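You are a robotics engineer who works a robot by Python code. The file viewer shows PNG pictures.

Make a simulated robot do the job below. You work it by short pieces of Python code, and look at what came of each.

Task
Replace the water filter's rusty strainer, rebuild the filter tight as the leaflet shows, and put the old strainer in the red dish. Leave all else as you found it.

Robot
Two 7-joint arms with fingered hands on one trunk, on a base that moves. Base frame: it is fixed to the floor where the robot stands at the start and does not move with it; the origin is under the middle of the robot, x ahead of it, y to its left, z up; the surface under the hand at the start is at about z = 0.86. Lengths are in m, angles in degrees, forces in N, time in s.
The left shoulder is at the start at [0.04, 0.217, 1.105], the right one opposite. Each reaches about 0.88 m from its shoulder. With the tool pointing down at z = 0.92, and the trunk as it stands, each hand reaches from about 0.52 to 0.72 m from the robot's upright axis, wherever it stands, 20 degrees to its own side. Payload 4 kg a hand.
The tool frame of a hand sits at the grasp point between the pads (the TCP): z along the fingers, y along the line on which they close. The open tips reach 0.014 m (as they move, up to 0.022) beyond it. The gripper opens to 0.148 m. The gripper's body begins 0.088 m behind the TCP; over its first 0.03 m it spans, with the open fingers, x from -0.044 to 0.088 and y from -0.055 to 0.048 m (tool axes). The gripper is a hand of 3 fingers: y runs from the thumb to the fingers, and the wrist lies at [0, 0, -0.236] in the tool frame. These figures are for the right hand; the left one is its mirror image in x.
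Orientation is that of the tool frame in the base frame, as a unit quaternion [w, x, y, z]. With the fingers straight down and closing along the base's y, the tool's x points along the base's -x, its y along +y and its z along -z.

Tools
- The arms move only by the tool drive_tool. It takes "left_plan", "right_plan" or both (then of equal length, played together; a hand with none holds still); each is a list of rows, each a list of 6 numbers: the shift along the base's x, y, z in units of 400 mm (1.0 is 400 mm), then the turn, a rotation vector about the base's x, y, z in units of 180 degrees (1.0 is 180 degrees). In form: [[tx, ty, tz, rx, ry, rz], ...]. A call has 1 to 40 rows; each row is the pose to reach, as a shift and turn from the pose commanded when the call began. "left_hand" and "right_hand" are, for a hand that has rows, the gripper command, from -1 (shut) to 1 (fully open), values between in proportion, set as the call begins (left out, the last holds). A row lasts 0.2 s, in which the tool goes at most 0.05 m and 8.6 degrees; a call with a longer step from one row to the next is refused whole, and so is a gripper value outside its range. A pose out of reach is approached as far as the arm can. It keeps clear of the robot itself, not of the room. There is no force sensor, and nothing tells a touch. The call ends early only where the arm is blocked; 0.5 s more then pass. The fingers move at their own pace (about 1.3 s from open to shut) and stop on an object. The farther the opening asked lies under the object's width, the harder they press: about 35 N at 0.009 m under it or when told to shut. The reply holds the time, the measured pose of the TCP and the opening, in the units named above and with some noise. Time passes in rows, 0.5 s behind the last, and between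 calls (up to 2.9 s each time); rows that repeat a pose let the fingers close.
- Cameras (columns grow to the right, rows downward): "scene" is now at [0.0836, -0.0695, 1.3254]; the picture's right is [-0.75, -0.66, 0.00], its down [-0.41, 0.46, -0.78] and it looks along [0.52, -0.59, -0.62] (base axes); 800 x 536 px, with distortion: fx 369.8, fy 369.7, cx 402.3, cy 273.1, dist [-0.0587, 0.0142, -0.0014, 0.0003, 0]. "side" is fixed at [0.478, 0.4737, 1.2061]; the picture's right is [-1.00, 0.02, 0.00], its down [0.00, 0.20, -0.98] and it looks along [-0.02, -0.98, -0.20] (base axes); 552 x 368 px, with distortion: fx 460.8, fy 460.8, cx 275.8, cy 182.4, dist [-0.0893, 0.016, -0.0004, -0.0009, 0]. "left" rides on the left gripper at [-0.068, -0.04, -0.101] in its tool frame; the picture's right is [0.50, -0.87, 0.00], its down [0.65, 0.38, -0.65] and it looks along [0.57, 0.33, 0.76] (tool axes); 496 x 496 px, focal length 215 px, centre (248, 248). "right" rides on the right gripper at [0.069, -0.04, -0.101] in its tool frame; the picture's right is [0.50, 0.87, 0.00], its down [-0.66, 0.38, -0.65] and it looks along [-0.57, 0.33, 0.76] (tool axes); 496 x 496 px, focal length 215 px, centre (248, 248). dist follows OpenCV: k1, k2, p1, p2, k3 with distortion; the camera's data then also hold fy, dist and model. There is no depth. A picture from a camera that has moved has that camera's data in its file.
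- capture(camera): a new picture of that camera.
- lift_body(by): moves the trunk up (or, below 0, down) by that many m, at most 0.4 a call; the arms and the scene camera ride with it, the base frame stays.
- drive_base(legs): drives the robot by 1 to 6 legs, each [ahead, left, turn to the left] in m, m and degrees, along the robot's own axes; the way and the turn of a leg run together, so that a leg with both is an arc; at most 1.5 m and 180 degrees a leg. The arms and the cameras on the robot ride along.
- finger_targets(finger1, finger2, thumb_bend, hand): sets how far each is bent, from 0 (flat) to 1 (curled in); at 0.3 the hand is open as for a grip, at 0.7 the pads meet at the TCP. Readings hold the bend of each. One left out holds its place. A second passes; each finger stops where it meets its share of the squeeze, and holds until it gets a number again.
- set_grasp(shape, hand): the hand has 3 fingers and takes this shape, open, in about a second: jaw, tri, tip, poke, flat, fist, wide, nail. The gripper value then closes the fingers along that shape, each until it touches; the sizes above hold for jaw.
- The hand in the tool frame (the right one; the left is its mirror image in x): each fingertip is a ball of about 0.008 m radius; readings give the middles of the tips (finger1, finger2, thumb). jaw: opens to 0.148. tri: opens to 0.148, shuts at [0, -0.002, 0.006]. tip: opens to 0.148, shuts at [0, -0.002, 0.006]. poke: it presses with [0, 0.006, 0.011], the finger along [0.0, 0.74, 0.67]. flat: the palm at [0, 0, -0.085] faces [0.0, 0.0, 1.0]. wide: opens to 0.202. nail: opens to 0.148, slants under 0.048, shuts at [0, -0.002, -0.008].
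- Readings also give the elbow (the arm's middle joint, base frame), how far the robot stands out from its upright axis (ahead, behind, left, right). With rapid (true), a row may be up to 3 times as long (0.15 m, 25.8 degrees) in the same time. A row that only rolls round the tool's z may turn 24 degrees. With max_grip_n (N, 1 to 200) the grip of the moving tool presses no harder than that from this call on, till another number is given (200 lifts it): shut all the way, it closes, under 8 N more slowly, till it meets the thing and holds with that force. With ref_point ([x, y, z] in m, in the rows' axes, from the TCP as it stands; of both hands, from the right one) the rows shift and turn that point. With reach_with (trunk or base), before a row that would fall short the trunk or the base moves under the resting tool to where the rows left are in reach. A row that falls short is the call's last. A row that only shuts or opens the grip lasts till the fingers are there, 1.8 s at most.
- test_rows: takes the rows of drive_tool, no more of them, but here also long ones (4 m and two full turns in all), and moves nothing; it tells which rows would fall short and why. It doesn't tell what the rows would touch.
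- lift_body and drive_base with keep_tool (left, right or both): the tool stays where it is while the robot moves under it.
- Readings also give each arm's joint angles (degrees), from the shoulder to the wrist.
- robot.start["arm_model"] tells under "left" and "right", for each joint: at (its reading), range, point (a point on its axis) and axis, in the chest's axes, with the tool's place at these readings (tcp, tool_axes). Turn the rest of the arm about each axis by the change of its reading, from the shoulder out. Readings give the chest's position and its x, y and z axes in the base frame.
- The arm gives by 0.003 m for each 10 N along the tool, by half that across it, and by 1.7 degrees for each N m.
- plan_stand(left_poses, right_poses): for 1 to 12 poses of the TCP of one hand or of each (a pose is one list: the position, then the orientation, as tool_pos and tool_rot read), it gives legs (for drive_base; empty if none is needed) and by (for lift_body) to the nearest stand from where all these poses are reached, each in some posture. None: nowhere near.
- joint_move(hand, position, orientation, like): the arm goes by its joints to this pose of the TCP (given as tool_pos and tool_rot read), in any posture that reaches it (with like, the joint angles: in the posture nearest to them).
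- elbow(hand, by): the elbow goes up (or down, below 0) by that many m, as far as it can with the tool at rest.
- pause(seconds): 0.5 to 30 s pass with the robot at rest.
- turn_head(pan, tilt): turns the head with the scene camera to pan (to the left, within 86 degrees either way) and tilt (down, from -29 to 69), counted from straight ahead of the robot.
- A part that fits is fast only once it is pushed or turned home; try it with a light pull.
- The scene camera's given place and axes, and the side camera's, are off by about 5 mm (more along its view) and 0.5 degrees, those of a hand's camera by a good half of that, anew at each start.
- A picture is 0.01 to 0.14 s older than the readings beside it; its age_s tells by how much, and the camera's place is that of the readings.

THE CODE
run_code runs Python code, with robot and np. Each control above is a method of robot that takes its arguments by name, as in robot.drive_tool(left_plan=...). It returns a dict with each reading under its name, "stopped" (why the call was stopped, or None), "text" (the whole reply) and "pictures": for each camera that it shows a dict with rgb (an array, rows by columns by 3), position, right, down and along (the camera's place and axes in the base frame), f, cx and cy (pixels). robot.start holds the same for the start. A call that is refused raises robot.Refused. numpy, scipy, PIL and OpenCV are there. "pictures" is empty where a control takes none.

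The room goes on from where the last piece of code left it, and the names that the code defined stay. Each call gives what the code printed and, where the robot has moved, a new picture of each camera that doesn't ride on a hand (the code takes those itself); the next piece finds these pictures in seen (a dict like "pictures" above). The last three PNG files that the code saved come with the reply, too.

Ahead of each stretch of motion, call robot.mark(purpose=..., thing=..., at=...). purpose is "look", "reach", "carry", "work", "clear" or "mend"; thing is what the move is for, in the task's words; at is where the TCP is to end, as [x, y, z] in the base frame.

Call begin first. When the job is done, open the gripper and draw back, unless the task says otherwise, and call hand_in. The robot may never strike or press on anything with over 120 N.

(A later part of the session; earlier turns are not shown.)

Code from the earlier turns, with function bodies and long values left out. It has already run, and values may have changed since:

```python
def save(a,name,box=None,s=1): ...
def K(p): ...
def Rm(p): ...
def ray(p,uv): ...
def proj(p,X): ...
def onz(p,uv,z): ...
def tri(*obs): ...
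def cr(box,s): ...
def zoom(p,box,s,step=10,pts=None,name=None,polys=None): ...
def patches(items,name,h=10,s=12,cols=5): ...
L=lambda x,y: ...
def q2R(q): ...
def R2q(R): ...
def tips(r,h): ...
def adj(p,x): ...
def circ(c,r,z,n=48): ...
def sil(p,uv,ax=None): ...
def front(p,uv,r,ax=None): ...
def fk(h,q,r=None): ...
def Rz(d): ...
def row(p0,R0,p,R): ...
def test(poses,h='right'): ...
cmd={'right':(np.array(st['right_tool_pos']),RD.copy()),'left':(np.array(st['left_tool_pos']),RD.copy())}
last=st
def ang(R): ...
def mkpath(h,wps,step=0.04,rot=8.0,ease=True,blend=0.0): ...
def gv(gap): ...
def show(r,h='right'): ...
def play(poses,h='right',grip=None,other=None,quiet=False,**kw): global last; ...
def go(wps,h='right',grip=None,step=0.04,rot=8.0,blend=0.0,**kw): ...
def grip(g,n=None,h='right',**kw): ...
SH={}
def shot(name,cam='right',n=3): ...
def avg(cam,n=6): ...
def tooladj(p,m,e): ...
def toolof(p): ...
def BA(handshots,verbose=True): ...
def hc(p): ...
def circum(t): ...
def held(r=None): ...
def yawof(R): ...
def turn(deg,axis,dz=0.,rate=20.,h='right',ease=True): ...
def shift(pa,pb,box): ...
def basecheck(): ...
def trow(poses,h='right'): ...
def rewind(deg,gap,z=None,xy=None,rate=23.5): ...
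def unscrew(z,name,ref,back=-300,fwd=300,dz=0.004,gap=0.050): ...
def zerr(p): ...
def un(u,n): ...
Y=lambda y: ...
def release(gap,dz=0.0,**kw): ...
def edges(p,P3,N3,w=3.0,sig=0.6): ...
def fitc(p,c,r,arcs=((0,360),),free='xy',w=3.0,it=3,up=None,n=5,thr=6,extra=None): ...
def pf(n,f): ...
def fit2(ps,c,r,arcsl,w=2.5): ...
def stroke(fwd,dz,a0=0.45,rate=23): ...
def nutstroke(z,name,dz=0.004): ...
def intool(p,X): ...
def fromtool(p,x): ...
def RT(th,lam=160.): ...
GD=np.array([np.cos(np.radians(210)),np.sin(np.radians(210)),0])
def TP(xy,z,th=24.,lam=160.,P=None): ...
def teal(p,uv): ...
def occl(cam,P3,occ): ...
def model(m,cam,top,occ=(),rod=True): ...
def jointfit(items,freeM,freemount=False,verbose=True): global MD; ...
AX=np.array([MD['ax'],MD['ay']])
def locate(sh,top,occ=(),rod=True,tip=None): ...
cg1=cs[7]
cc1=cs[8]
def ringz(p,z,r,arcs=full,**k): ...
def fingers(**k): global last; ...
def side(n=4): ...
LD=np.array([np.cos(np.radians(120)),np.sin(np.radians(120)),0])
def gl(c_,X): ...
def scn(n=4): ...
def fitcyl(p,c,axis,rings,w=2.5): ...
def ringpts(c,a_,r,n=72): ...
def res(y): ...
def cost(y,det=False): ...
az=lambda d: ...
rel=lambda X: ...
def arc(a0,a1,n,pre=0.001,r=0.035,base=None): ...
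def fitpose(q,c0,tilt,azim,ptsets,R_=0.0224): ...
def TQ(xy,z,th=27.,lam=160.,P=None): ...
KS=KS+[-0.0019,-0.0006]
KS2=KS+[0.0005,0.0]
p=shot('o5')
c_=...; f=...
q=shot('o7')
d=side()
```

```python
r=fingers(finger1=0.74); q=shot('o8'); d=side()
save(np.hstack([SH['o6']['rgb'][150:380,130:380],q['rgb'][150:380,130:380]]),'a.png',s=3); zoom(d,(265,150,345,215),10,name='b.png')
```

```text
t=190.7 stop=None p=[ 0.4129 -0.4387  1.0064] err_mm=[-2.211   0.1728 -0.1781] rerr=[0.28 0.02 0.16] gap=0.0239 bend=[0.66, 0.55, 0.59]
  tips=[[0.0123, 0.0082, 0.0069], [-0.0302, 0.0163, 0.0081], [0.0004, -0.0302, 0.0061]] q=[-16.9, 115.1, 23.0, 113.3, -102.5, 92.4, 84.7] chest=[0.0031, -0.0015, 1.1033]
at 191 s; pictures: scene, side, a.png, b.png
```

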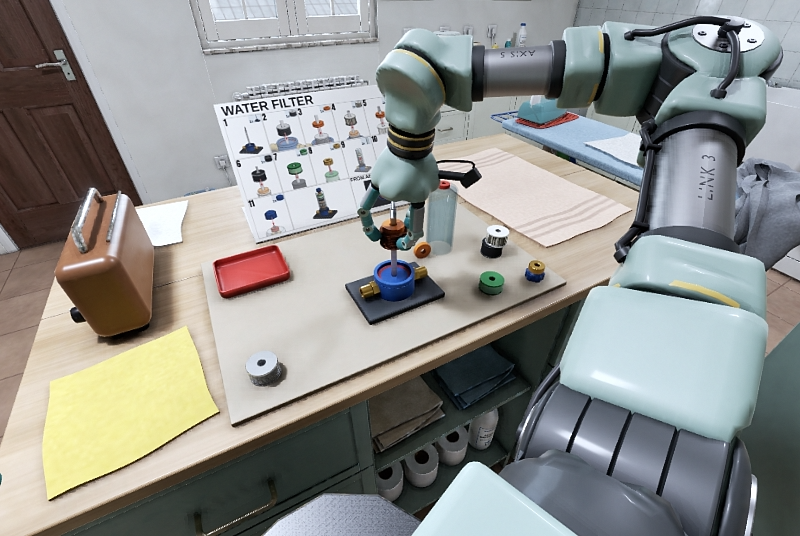

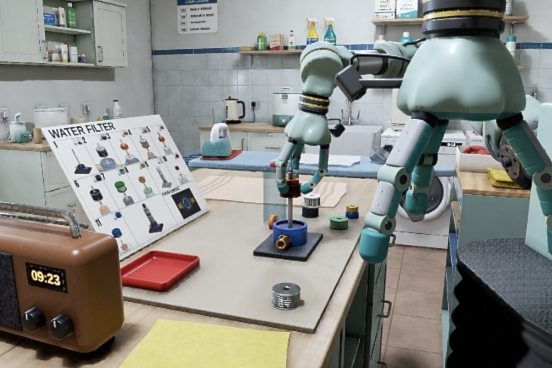

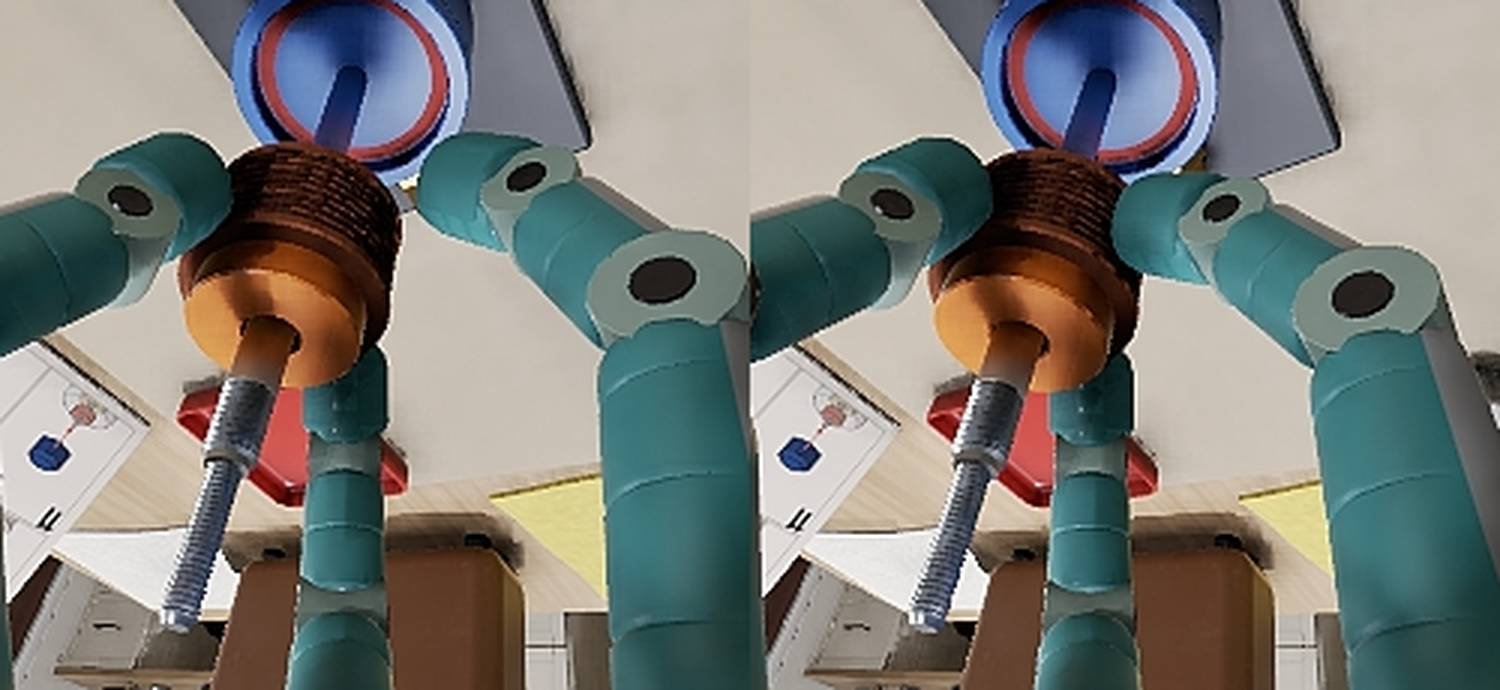

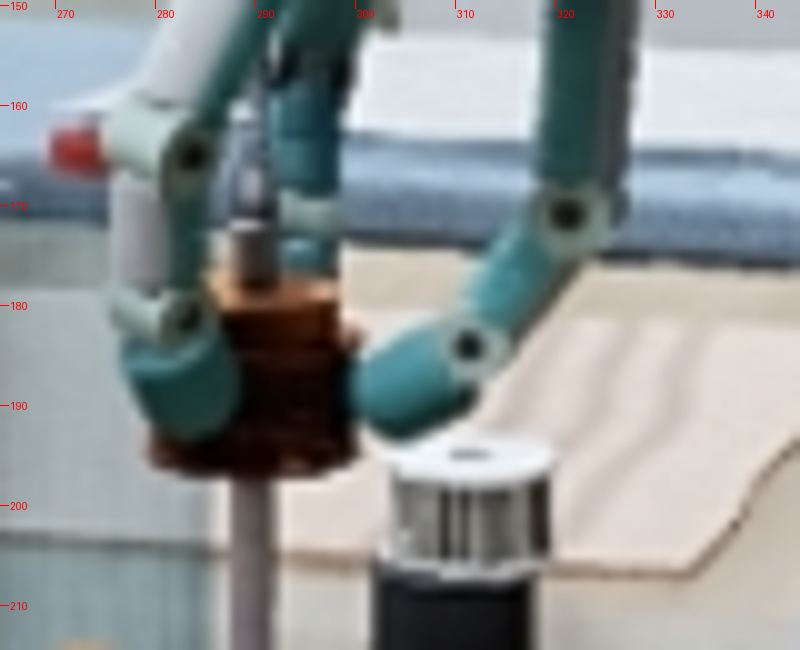

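```python
r=go([TQ(KS2+[0.0004,0.0003],1.072,11)],step=0.016); q=shot('o9'); d=side(); basecheck()
save(np.hstack([SH['o8']['rgb'][150:380,130:380],q['rgb'][150:380,130:380]]),'a.png',s=3); zoom(d,(265,120,345,185),10,name='b.png')
sh=q; q=hc(sh); t,R=toolof(sh)
f=fitc(q,t+R@(0.015*GD+[0,0,-0.010]),0.018,free='xyz'); pf('seal',f); st_=R.T@(f['c']-t); print(st_@GD,st_@LD,st_[2])
```

```text
t=192.5 stop=None p=[ 0.4143 -0.4382  1.072 ] err_mm=[-1.211   0.3728  0.4219] rerr=[0.39 0.03 0.17] gap=0.0238 bend=[0.66, 0.55, 0.59]
  tips=[[0.0123, 0.0082, 0.0069], [-0.0297, 0.018, 0.0081], [-0.0002, -0.0294, 0.0062]] q=[-12.0, 120.5, 24.0, 107.2, -96.8, 98.7, 77.0] chest=[0.0032, -0.0011, 1.1033]
base shift px side [ 0.22 -0.03] [ 0.18 -0.12] scene [0.61 0.08] [ 0.81 -0.1 ] [ 0.67 -0.18] ref [ 1.61 -0.9 ]
seal [ 0.4288 -0.4386  1.0858] 0.018 med 0.23 72
0.01706908335332023 0.0030542147409530792 -0.009441070070654698
at 193 s; pictures: scene, side, a.png, b.png
```

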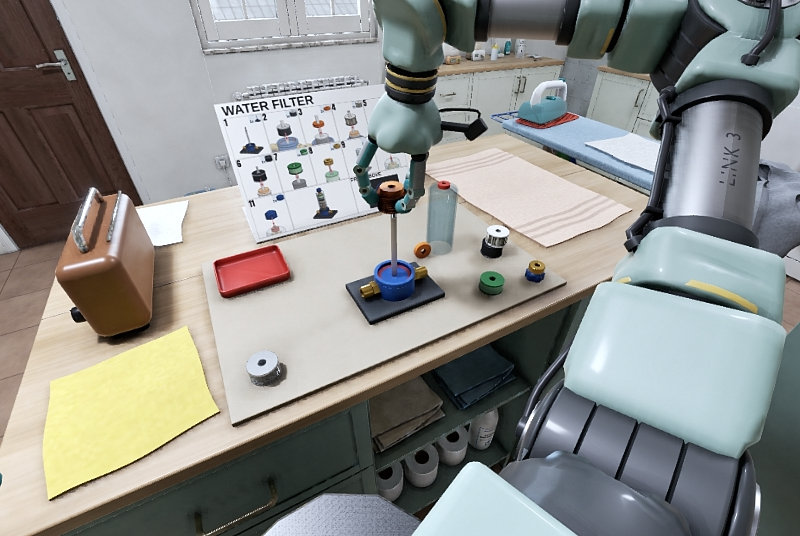

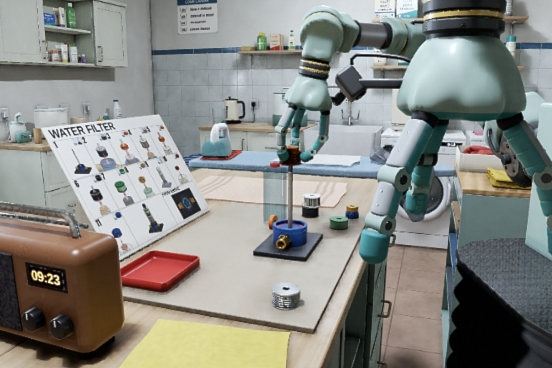

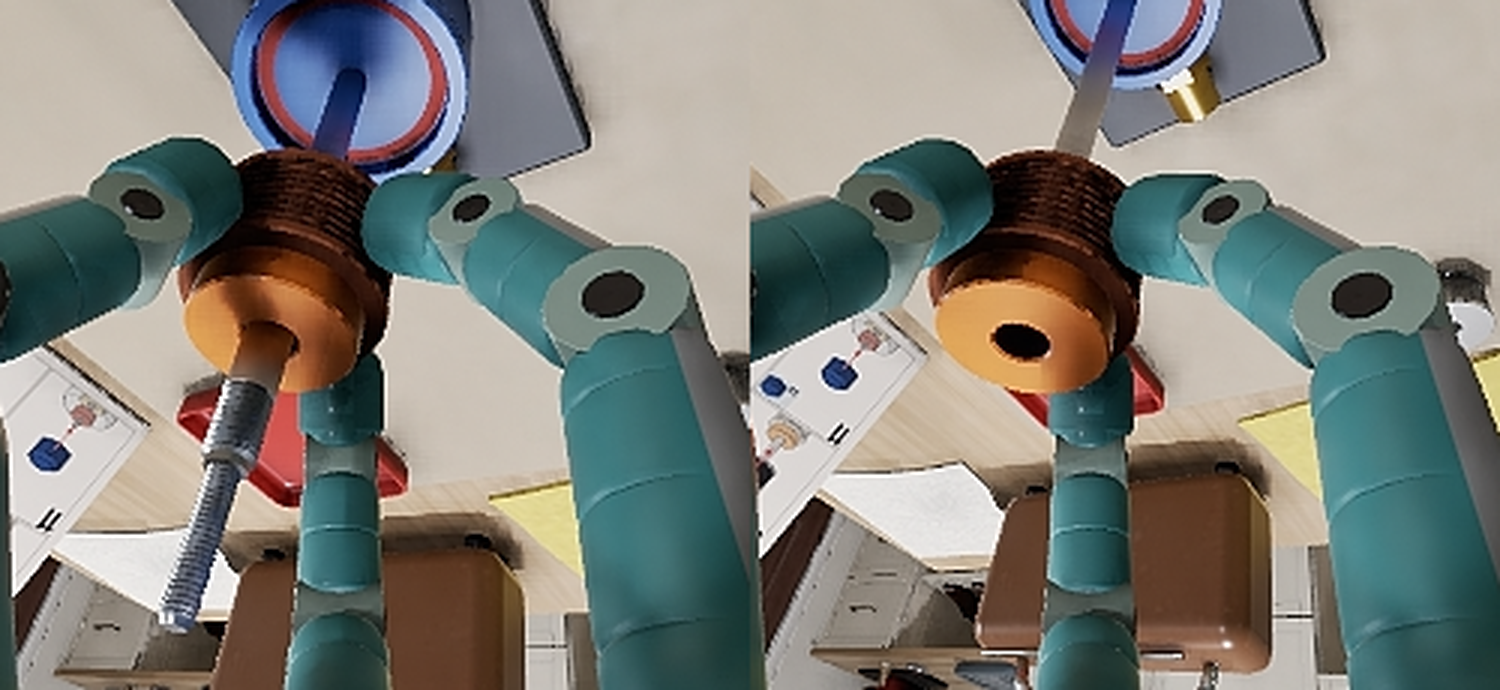

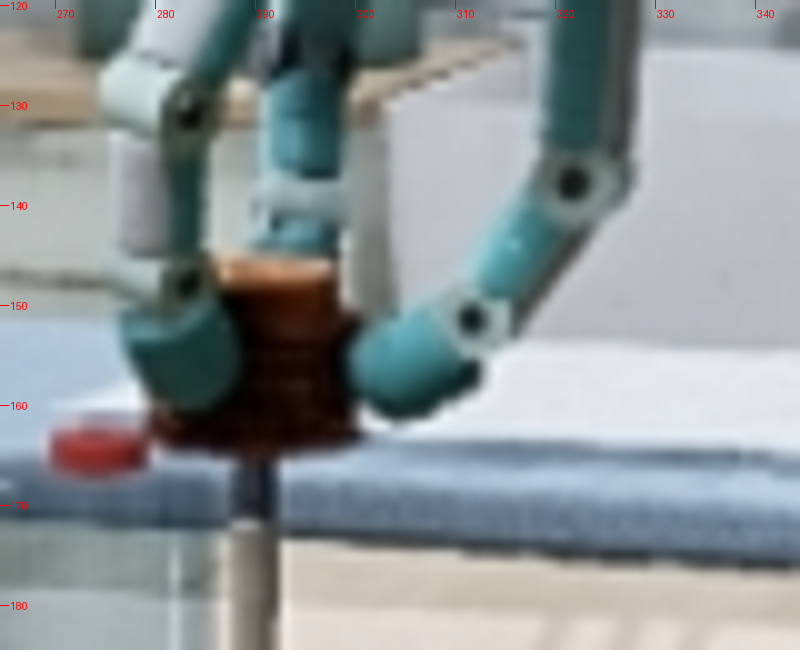

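```python
OS=un(-0.16,-0.025); print(OS)
zs=0.8738+0.034-0.001   # seal top, commanded terms
robot.mark(purpose='carry',thing='old strainer with its seal, to the mat beside the new one',at=list(TQ(OS,zs,11,P=st_)[0]))
wp=[TQ(KS2+[0.0004,0.0003],1.112,11)+(0.018,),TQ(KS2*0.4+OS*0.6,1.115,11,P=st_),TQ(OS,1.04,11,P=st_),TQ(OS,zs+0.014,11,P=st_),TQ(OS,zs,11,P=st_)+(0.006,)]
ps=mkpath('right',wp,step=0.028,blend=1.0); t=trow(ps); print(t); assert 'every row' in t
print(np.array([p+R@st_ for p,R in ps])[:7])
r=play(ps); q=shot('o10'); print(zerr(q)); d=side()
save(q['rgb'],'a.png',s=2); zoom(d,(240,200,350,320),7,name='b.png')
```

```text
[ 0.4601 -0.2851]
every row is in reach
right fingertips at the last pose, as now bent (base frame): [[0.432, -0.277, 0.885], [0.471, -0.26, 0.89], [0.449, -0.312, 0.891]]
[[ 0.4306 -0.4408  1.0896]
 [ 0.4306 -0.4408  1.105 ]
 [ 0.4317 -0.4344  1.1174]
 [ 0.4348 -0.4169  1.1215]
 [ 0.4393 -0.3911  1.1192]
 [ 0.4439 -0.3654  1.1155]
 [ 0.448  -0.3433  1.105 ]]
t=197.2 stop=None p=[ 0.442  -0.2827  0.8942] err_mm=[-2.9632  0.1304 -0.0755] rerr=[0.17 0.   0.04] gap=0.0239 bend=[0.67, 0.55, 0.59]
  tips=[[0.0109, 0.0072, 0.0063], [-0.0297, 0.018, 0.0081], [-0.0002, -0.0294, 0.0062]] q=[-48.3, 134.0, 37.5, 124.4, -107.6, 68.2, 129.5] chest=[0.0049, -0.0002, 1.1044]
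0.5393718307145079
at 197 s; pictures: scene, side, a.png, b.png
```

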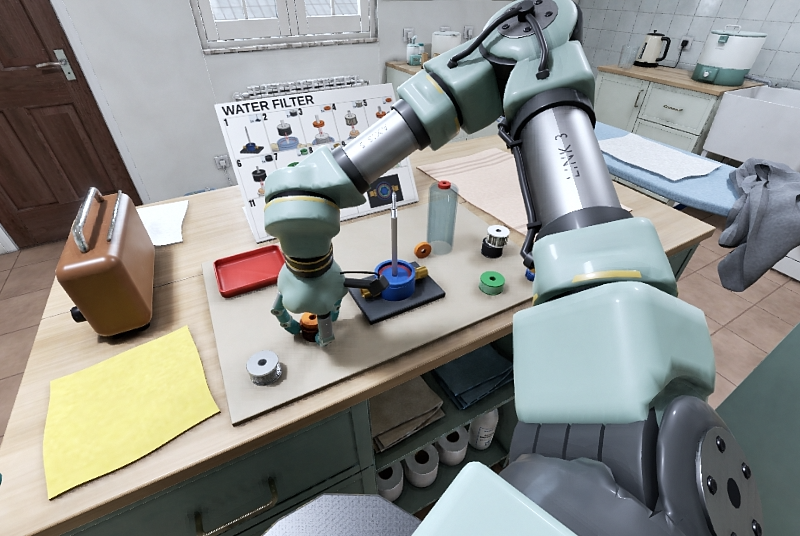

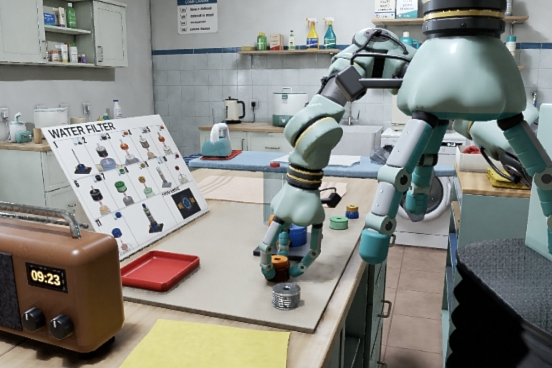

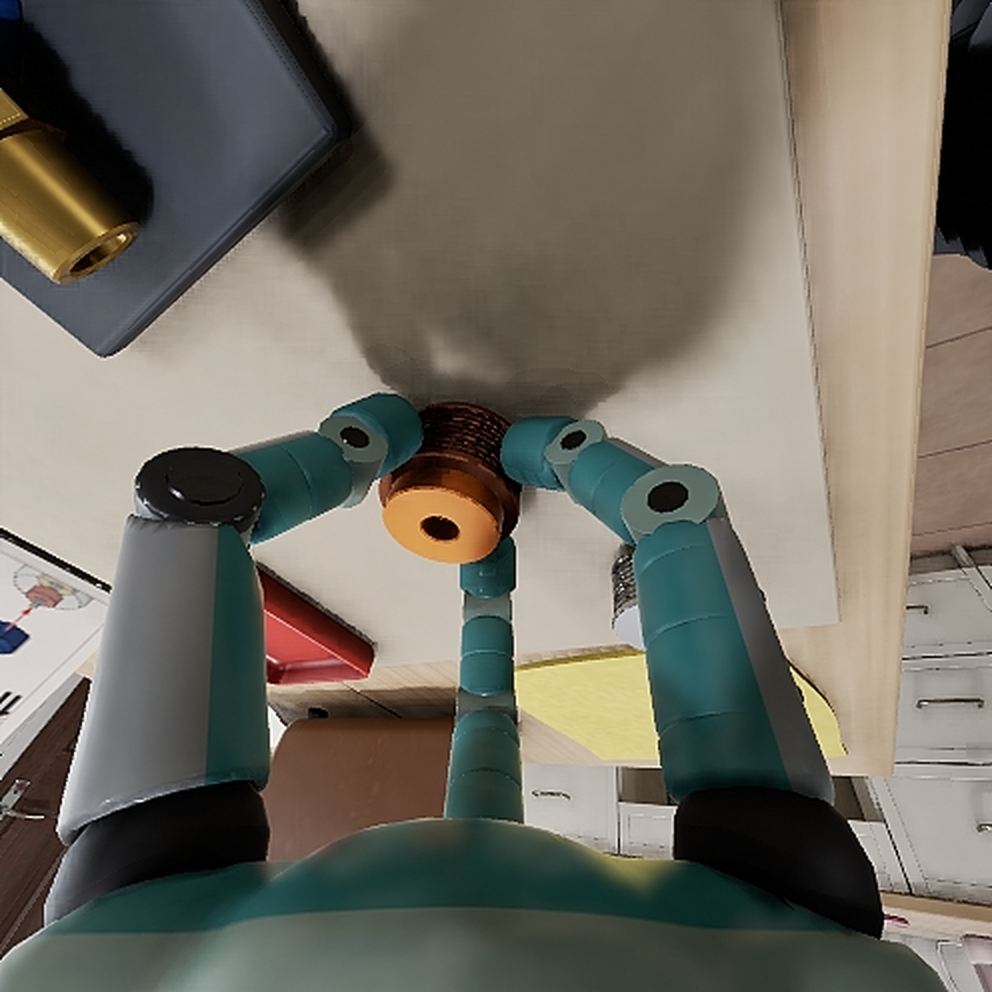

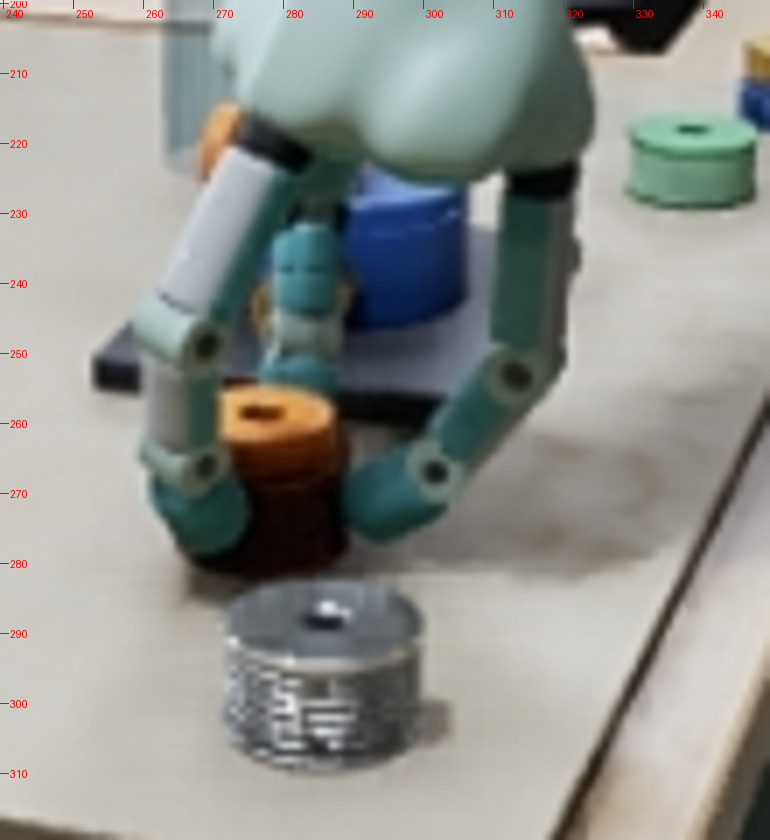

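```python
k=SH['o10']; f=fitc(hc(k),fromtool(k,st_),0.018,free='xyz'); pf('seal',f); s1=intool(k,f['c']); SC=k['cmd'][0]+k['cmd'][1]@s1; print(s1,SC)
robot.mark(purpose='reach',thing='lower seal, on the old strainer',at=list(SC+[0,0,-0.004]))
p0_,R0_=cmd['right']; tgt=SC+[0,0,-0.0045]
ps=[(p0_+[0,0,-0.0003],R0_),(p0_+[0,0,0.0005],R0_),(p0_+[0,0,0.002],R0_)]; cmd_save=cmd['right']; cmd['right']=ps[-1]; ps+=mkpath('right',[(tgt,Y(10))],step=0.008,rot=4.5); cmd['right']=cmd_save
r=play(ps,grip=gv(0.066)); sh=shot('s1'); q=hc(sh)
f=fitc(q,fromtool(sh,[0,0,-0.004]),0.018,free='xyz'); pf('seal',f); print(intool(sh,f['c']))
g=fitc(q,f['c']-[0,0,0.008],0.0223,arcs=((-110,110),),free='xy',w=2); pf('strainer',g); print(intool(sh,g['c']))
zoom(q,(175,165,315,305),7,name='a.png',polys=[(f['poly'],(255,0,255)),(g['poly'],(255,255,0))]); zoom(side(),(240,220,330,320),8,name='b.png')
```

```text
seal [ 0.4589 -0.2838  0.9084] 0.018 med 0.2 72
[-0.0162 -0.0061 -0.0099] [ 0.4599 -0.2853  0.9072]
t=199.9 stop=None p=[ 0.4585 -0.2847  0.9033] err_mm=[-1.3756  0.5787  0.5516] rerr=[ 0.1   0.12 -0.02] gap=0.0659 bend=[0.52, 0.52, 0.52]
  tips=[[0.0346, 0.0201, 0.0057], [-0.0361, 0.02, 0.0068], [0.0002, -0.0408, 0.005]] q=[-51.0, 135.9, 39.5, 110.7, -90.0, 73.5, 108.7] chest=[0.0051, -0.0004, 1.1044]
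seal [ 0.4594 -0.2841  0.9079] 0.018 med 0.19 72
[-0.0002 -0.002  -0.0053]
strainer [ 0.4585 -0.2842  0.8999] 0.0223 med 0.22 44
[ 0.0007 -0.0019  0.0027]
at 200 s; pictures: scene, side, a.png, b.png
```

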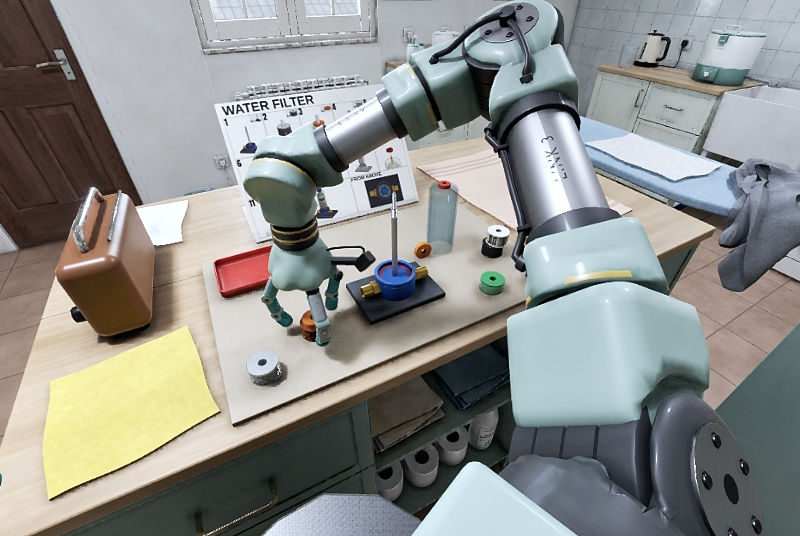

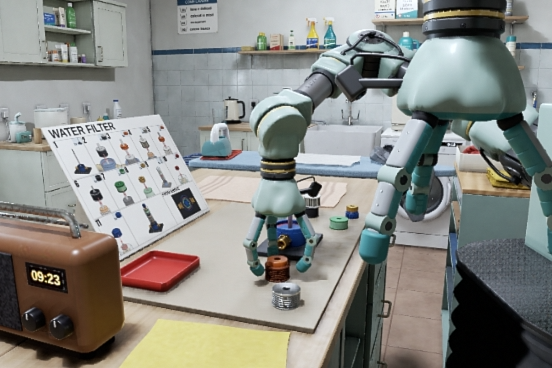

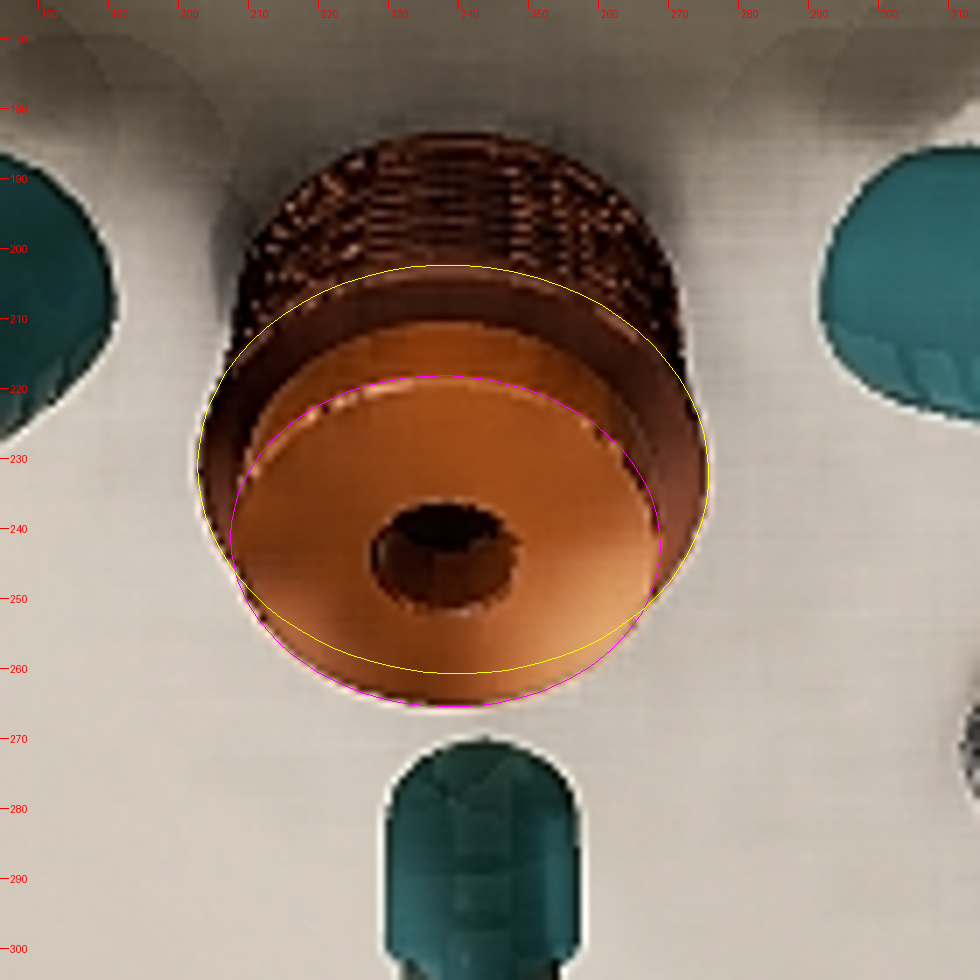

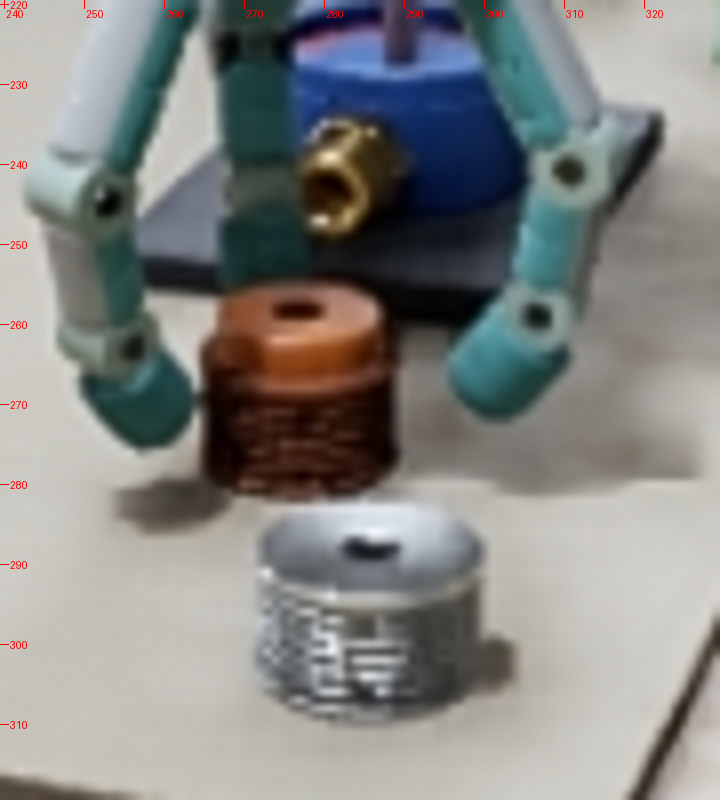

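```python
d=side(8); t,R=toolof(sh); tp=t+nomt@R.T if False else t+np.array([[.0354,.0204,.006],[-.0354,.0204,.006],[0,-.0409,.006]])@R.T
fd=fitc(d,f['c'],0.018,arcs=((-60,60),(100,260)),free='z',w=1.5); pf('seal by side',fd)
pts=list(proj(d,tp))+list(proj(d,[tp[0]+[0,0,dz] for dz in(-0.008,0.008)]))
zoom(d,(262,248,318,286),20,name='b.png',step=5,pts=pts,polys=[(proj(d,circ(f['c'],0.018,f['c'][2])),(255,0,255)),(proj(d,circ(g['c'],0.0223,g['c'][2])),(255,255,0))])
print(proj(d,tp))
```

```text
seal by side [ 0.4594 -0.2841  0.909 ] 0.018 med 0.18 56
[[299.3874 268.5395]
 [258.7354 271.7853]
 [272.3842 257.4965]]
at 200 s; pictures: b.png
```

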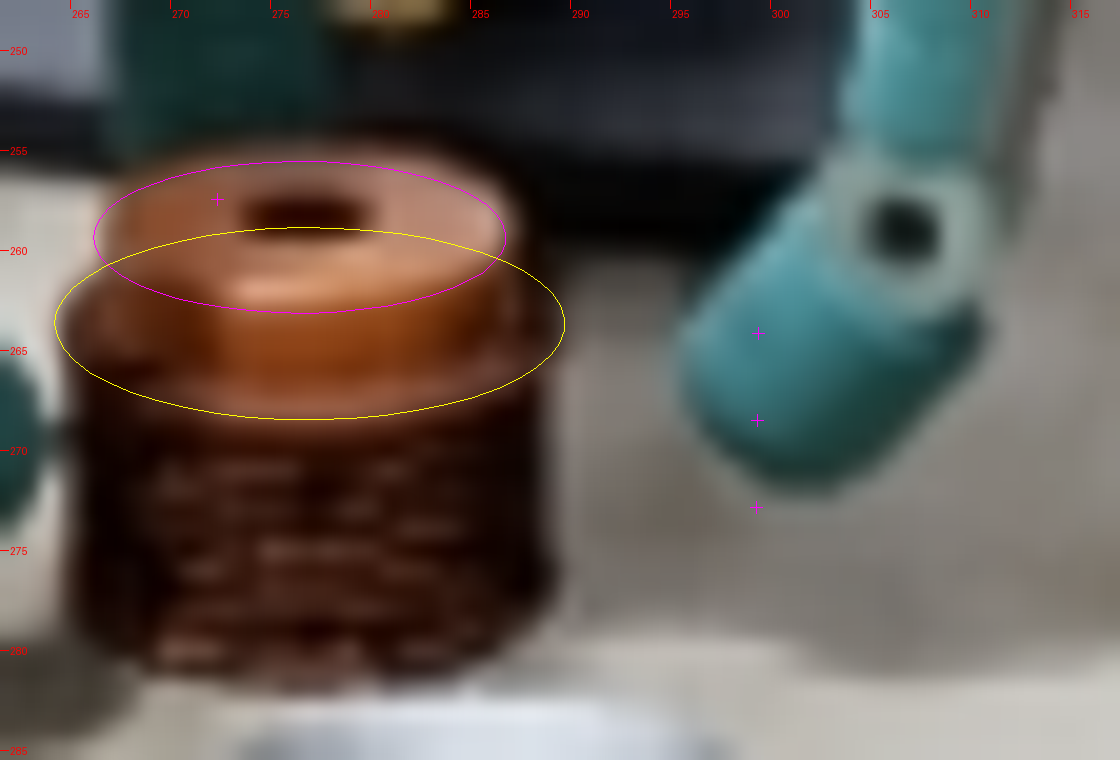

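```python
p0_,R0_=cmd['right']; tgt=p0_+R0_@np.array([-0.0005,-0.0028,0])+[0,0,0.0062]
r=go([(tgt,None)],grip=gv(0.05),step=0.006,quiet=True); p=shot('s2')
r=grip(-1,8); held(); sh=shot('s3'); q=hc(sh); print(zerr(p),zerr(sh))
d=side(6); zoom(d,(255,240,315,290),16,name='b.png',step=5)
save(np.hstack([p['rgb'][170:310,175:315],sh['rgb'][170:310,175:315]]),'a.png',s=5)
for k in(p,sh):
    f=fitc(hc(k),fromtool(k,[0,0.001,0.001]),0.018,free='xyz',arcs=((-25,25),(85,275))); print(intool(k,f['c']))
```

```text
t=202.3 stop=None p=[ 0.4597 -0.2875  0.91  ] err_mm=[-1.1542  0.4493  1.0516] rerr=[ 0.23  0.02 -0.02] gap=0.0305 bend=[0.61, 0.61, 0.62]
  tips=[[0.0209, 0.0109, 0.0054], [-0.0205, 0.0118, 0.0054], [0.0003, -0.0219, 0.0062]] q=[-50.1, 135.7, 39.4, 110.1, -89.5, 74.3, 107.4] chest=[0.0049, -0.0001, 1.1044]
  held centre (tool mm) [-0.0213  1.1707] radius 0.0151 world [ 0.4595 -0.2863  0.91  ]
1.402562998646717 0.8654610825750142
[ 0.0008  0.0008 -0.0001]
[0.0015 0.0014 0.0003]
at 202 s; pictures: scene, side, b.png, a.png
```

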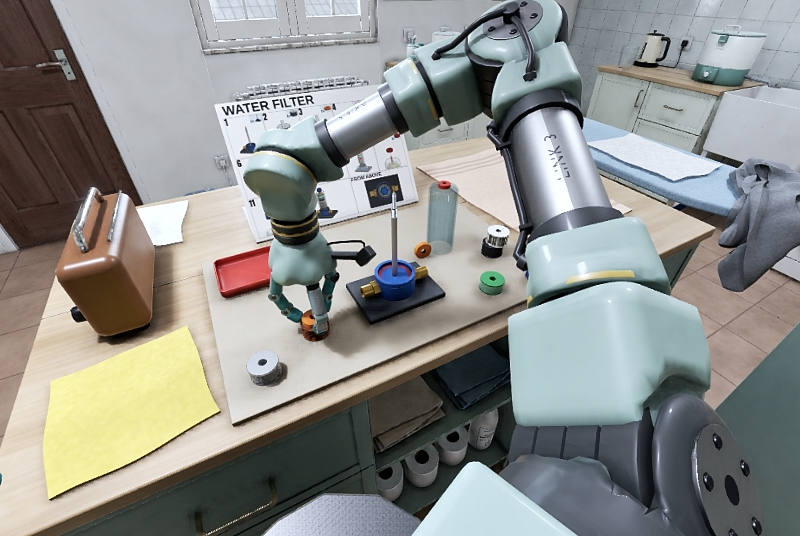

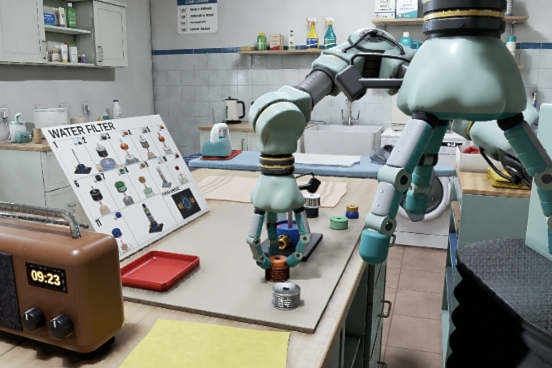

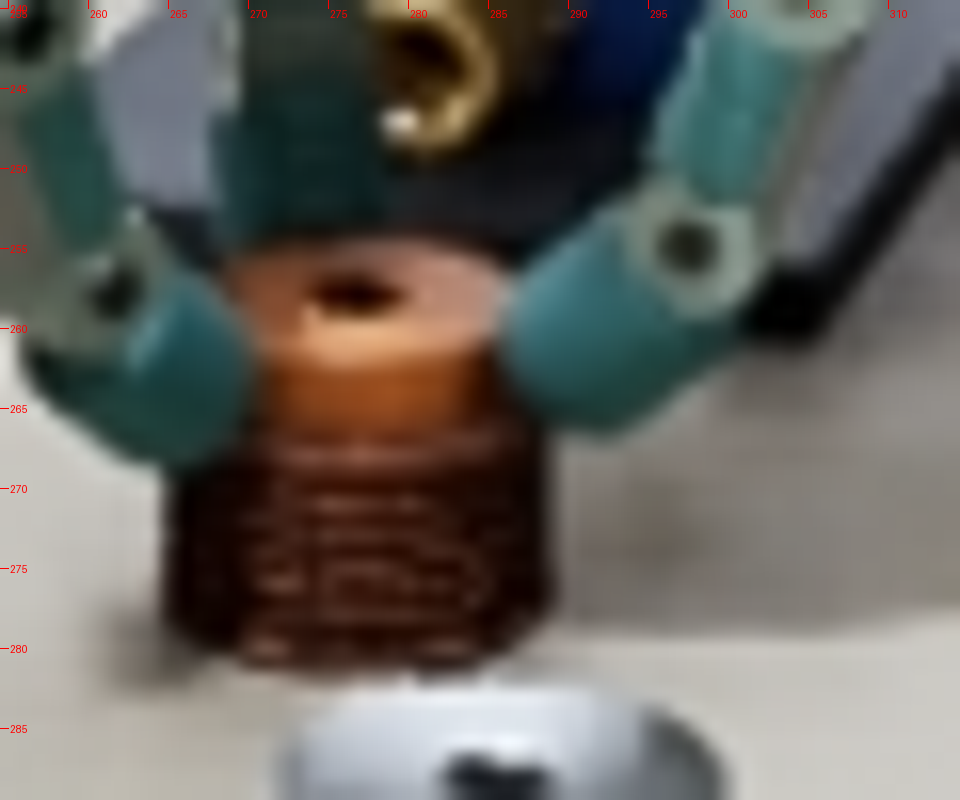

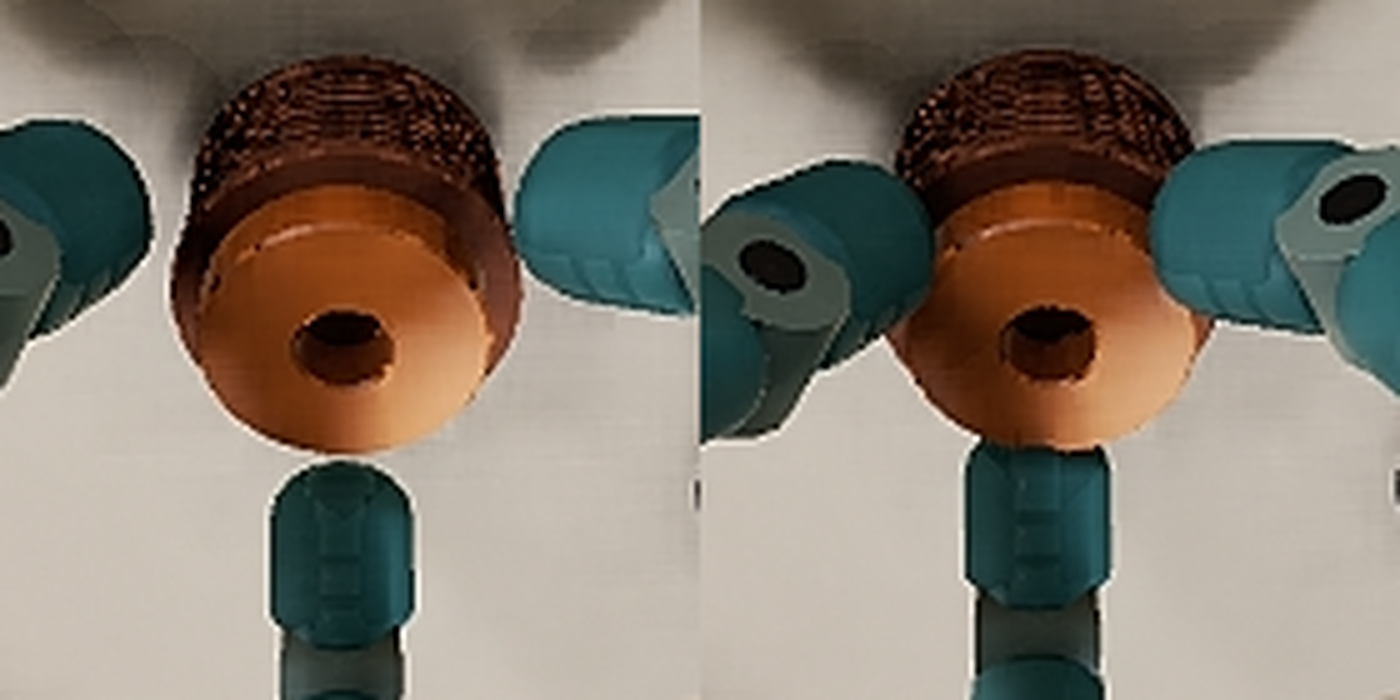

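```python
robot.mark(purpose='carry',thing='lower seal, onto the new strainer',at=[0.4495,-0.1855,0.909])
p0_,R0_=cmd['right']; r=go([(p0_+[0,0,0.014],None)],step=0.007); held(); sh=shot('s4'); q=hc(sh)
d=side(6); zoom(d,(250,230,320,315),10,name='b.png',step=5)
f=fitc(q,fromtool(sh,[0.001,0.001,0.0005]),0.018,free='xyz',arcs=((-25,25),(85,275))); sT=intool(sh,f['c']); print(sT)
save(sh['rgb'],'a.png',s=2)
```

```text
t=203.6 stop=None p=[ 0.4591 -0.2881  0.9226] err_mm=[-1.7542 -0.1507 -0.3484] rerr=[ 0.11  0.01 -0.02] gap=0.0305 bend=[0.61, 0.61, 0.62]
  tips=[[0.0214, 0.0128, 0.0065], [-0.0205, 0.0118, 0.0054], [0.0003, -0.0219, 0.0062]] q=[-48.4, 135.9, 39.4, 109.7, -88.4, 75.9, 105.9] chest=[0.0051, -0.0004, 1.1044]
  held centre (tool mm) [0.7049 1.6189] radius 0.0155 world [ 0.4581 -0.2866  0.9226]
[0.0011 0.0018 0.0004]
at 204 s; pictures: scene, side, b.png, a.png
```

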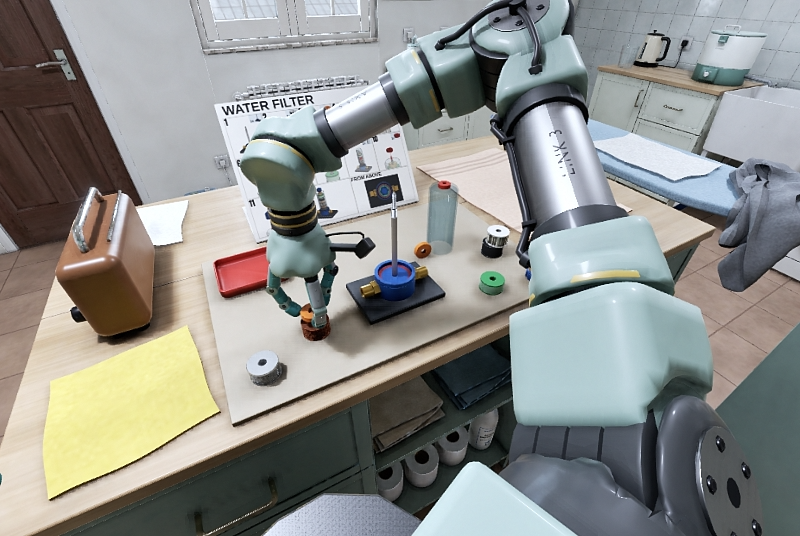

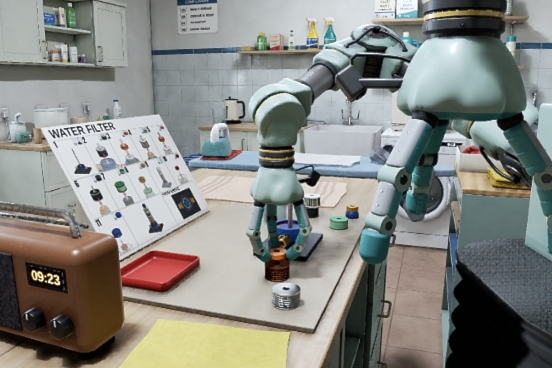

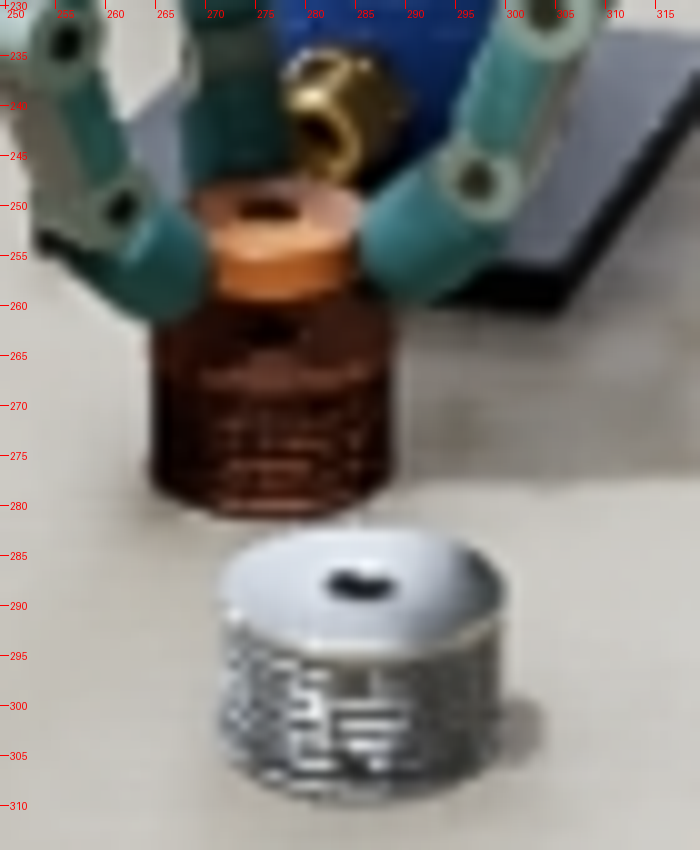

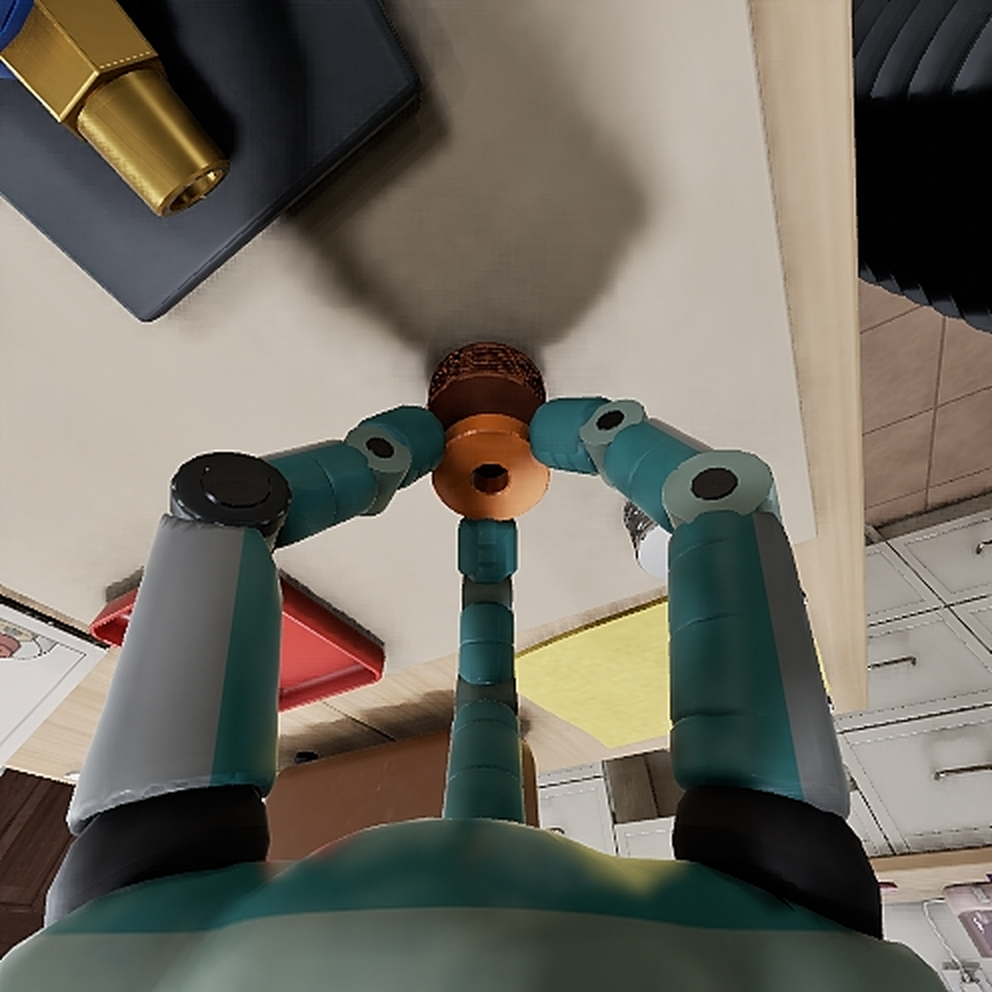

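```python
f=fitc(cc1,[0.4484,-0.184,0.8998],0.0222,free='xy',w=3); pf('new (c1)',f); f2=fitc(cg1,[0.4484,-0.184,0.8998],0.0222,free='xy',w=3); pf('new (g1)',f2)
s=scn(); fo=fitc(s,g['c'],0.0223,arcs=((-150,-90),(-20,40)),free='xy'); fn=fitc(s,[0.4484,-0.184,0.8998],0.0222,free='xy'); pf('new scene',fn)
NSc=np.r_[(f['c'][:2]+f2['c'][:2]+fn['c'][:2])/3+[0.0013,-0.001],0.8988]
tgt=NSc+[0,0,0.008]-Y(10)@sT; print(tgt)
ps=mkpath('right',[((cmd['right'][0]+tgt)/2*[1,1,0]+[0,0,0.928],None),(tgt+[0,0,0.012],None)],step=0.022,blend=1); t=trow(ps+[(tgt,Y(10))]); print(t); assert 'every row' in t
r=play(ps); sh=shot('s5'); q=hc(sh)
f=fitc(q,fromtool(sh,sT),0.018,free='xyz',arcs=((-25,25),(85,275))); sT2=intool(sh,f['c']); print('seal',sT2)
n1=fitc(q,f['c']-[0,0,0.020],0.0222,free='xy',arcs=((-65,65),)); pf('new',n1); print((n1['c']-f['c'])*1000)
zoom(q,(190,150,300,280),8,name='a.png',polys=[(f['poly'],(255,0,255)),(n1['poly'],(255,255,0))])
d=side(6); zoom(d,(255,255,320,315),12,name='b.png',step=5)
```

```text
new (c1) [ 0.4487 -0.1825  0.8998] 0.0222 med 0.36 72
new (g1) [ 0.4484 -0.1828  0.8998] 0.0222 med 0.35 72
new scene [ 0.4474 -0.1844  0.8998] 0.0222 med 0.22 72
[ 0.4509 -0.1858  0.9072]
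every row is in reach
right fingertips at the last pose, as now bent (base frame): [[0.427, -0.177, 0.901], [0.468, -0.17, 0.901], [0.453, -0.207, 0.901]]
t=205.5 stop=None p=[ 0.4508 -0.1855  0.9179] err_mm=[-0.0732  0.34   -1.2928] rerr=[-0.01  0.11 -0.02] gap=0.0305 bend=[0.62, 0.61, 0.62]
  tips=[[0.0214, 0.0128, 0.0065], [-0.0205, 0.0118, 0.0054], [0.0003, -0.0219, 0.0062]] q=[-54.4, 146.5, 49.3, 113.2, -88.8, 74.0, 123.1] chest=[0.0053, -0.0001, 1.1047]
seal [0.0005 0.0019 0.0009]
new [ 0.4485 -0.1841  0.8983] 0.0222 med 0.39 24
[ -1.57    -1.3789 -20.    ]
at 206 s; pictures: scene, side, a.png, b.png
```

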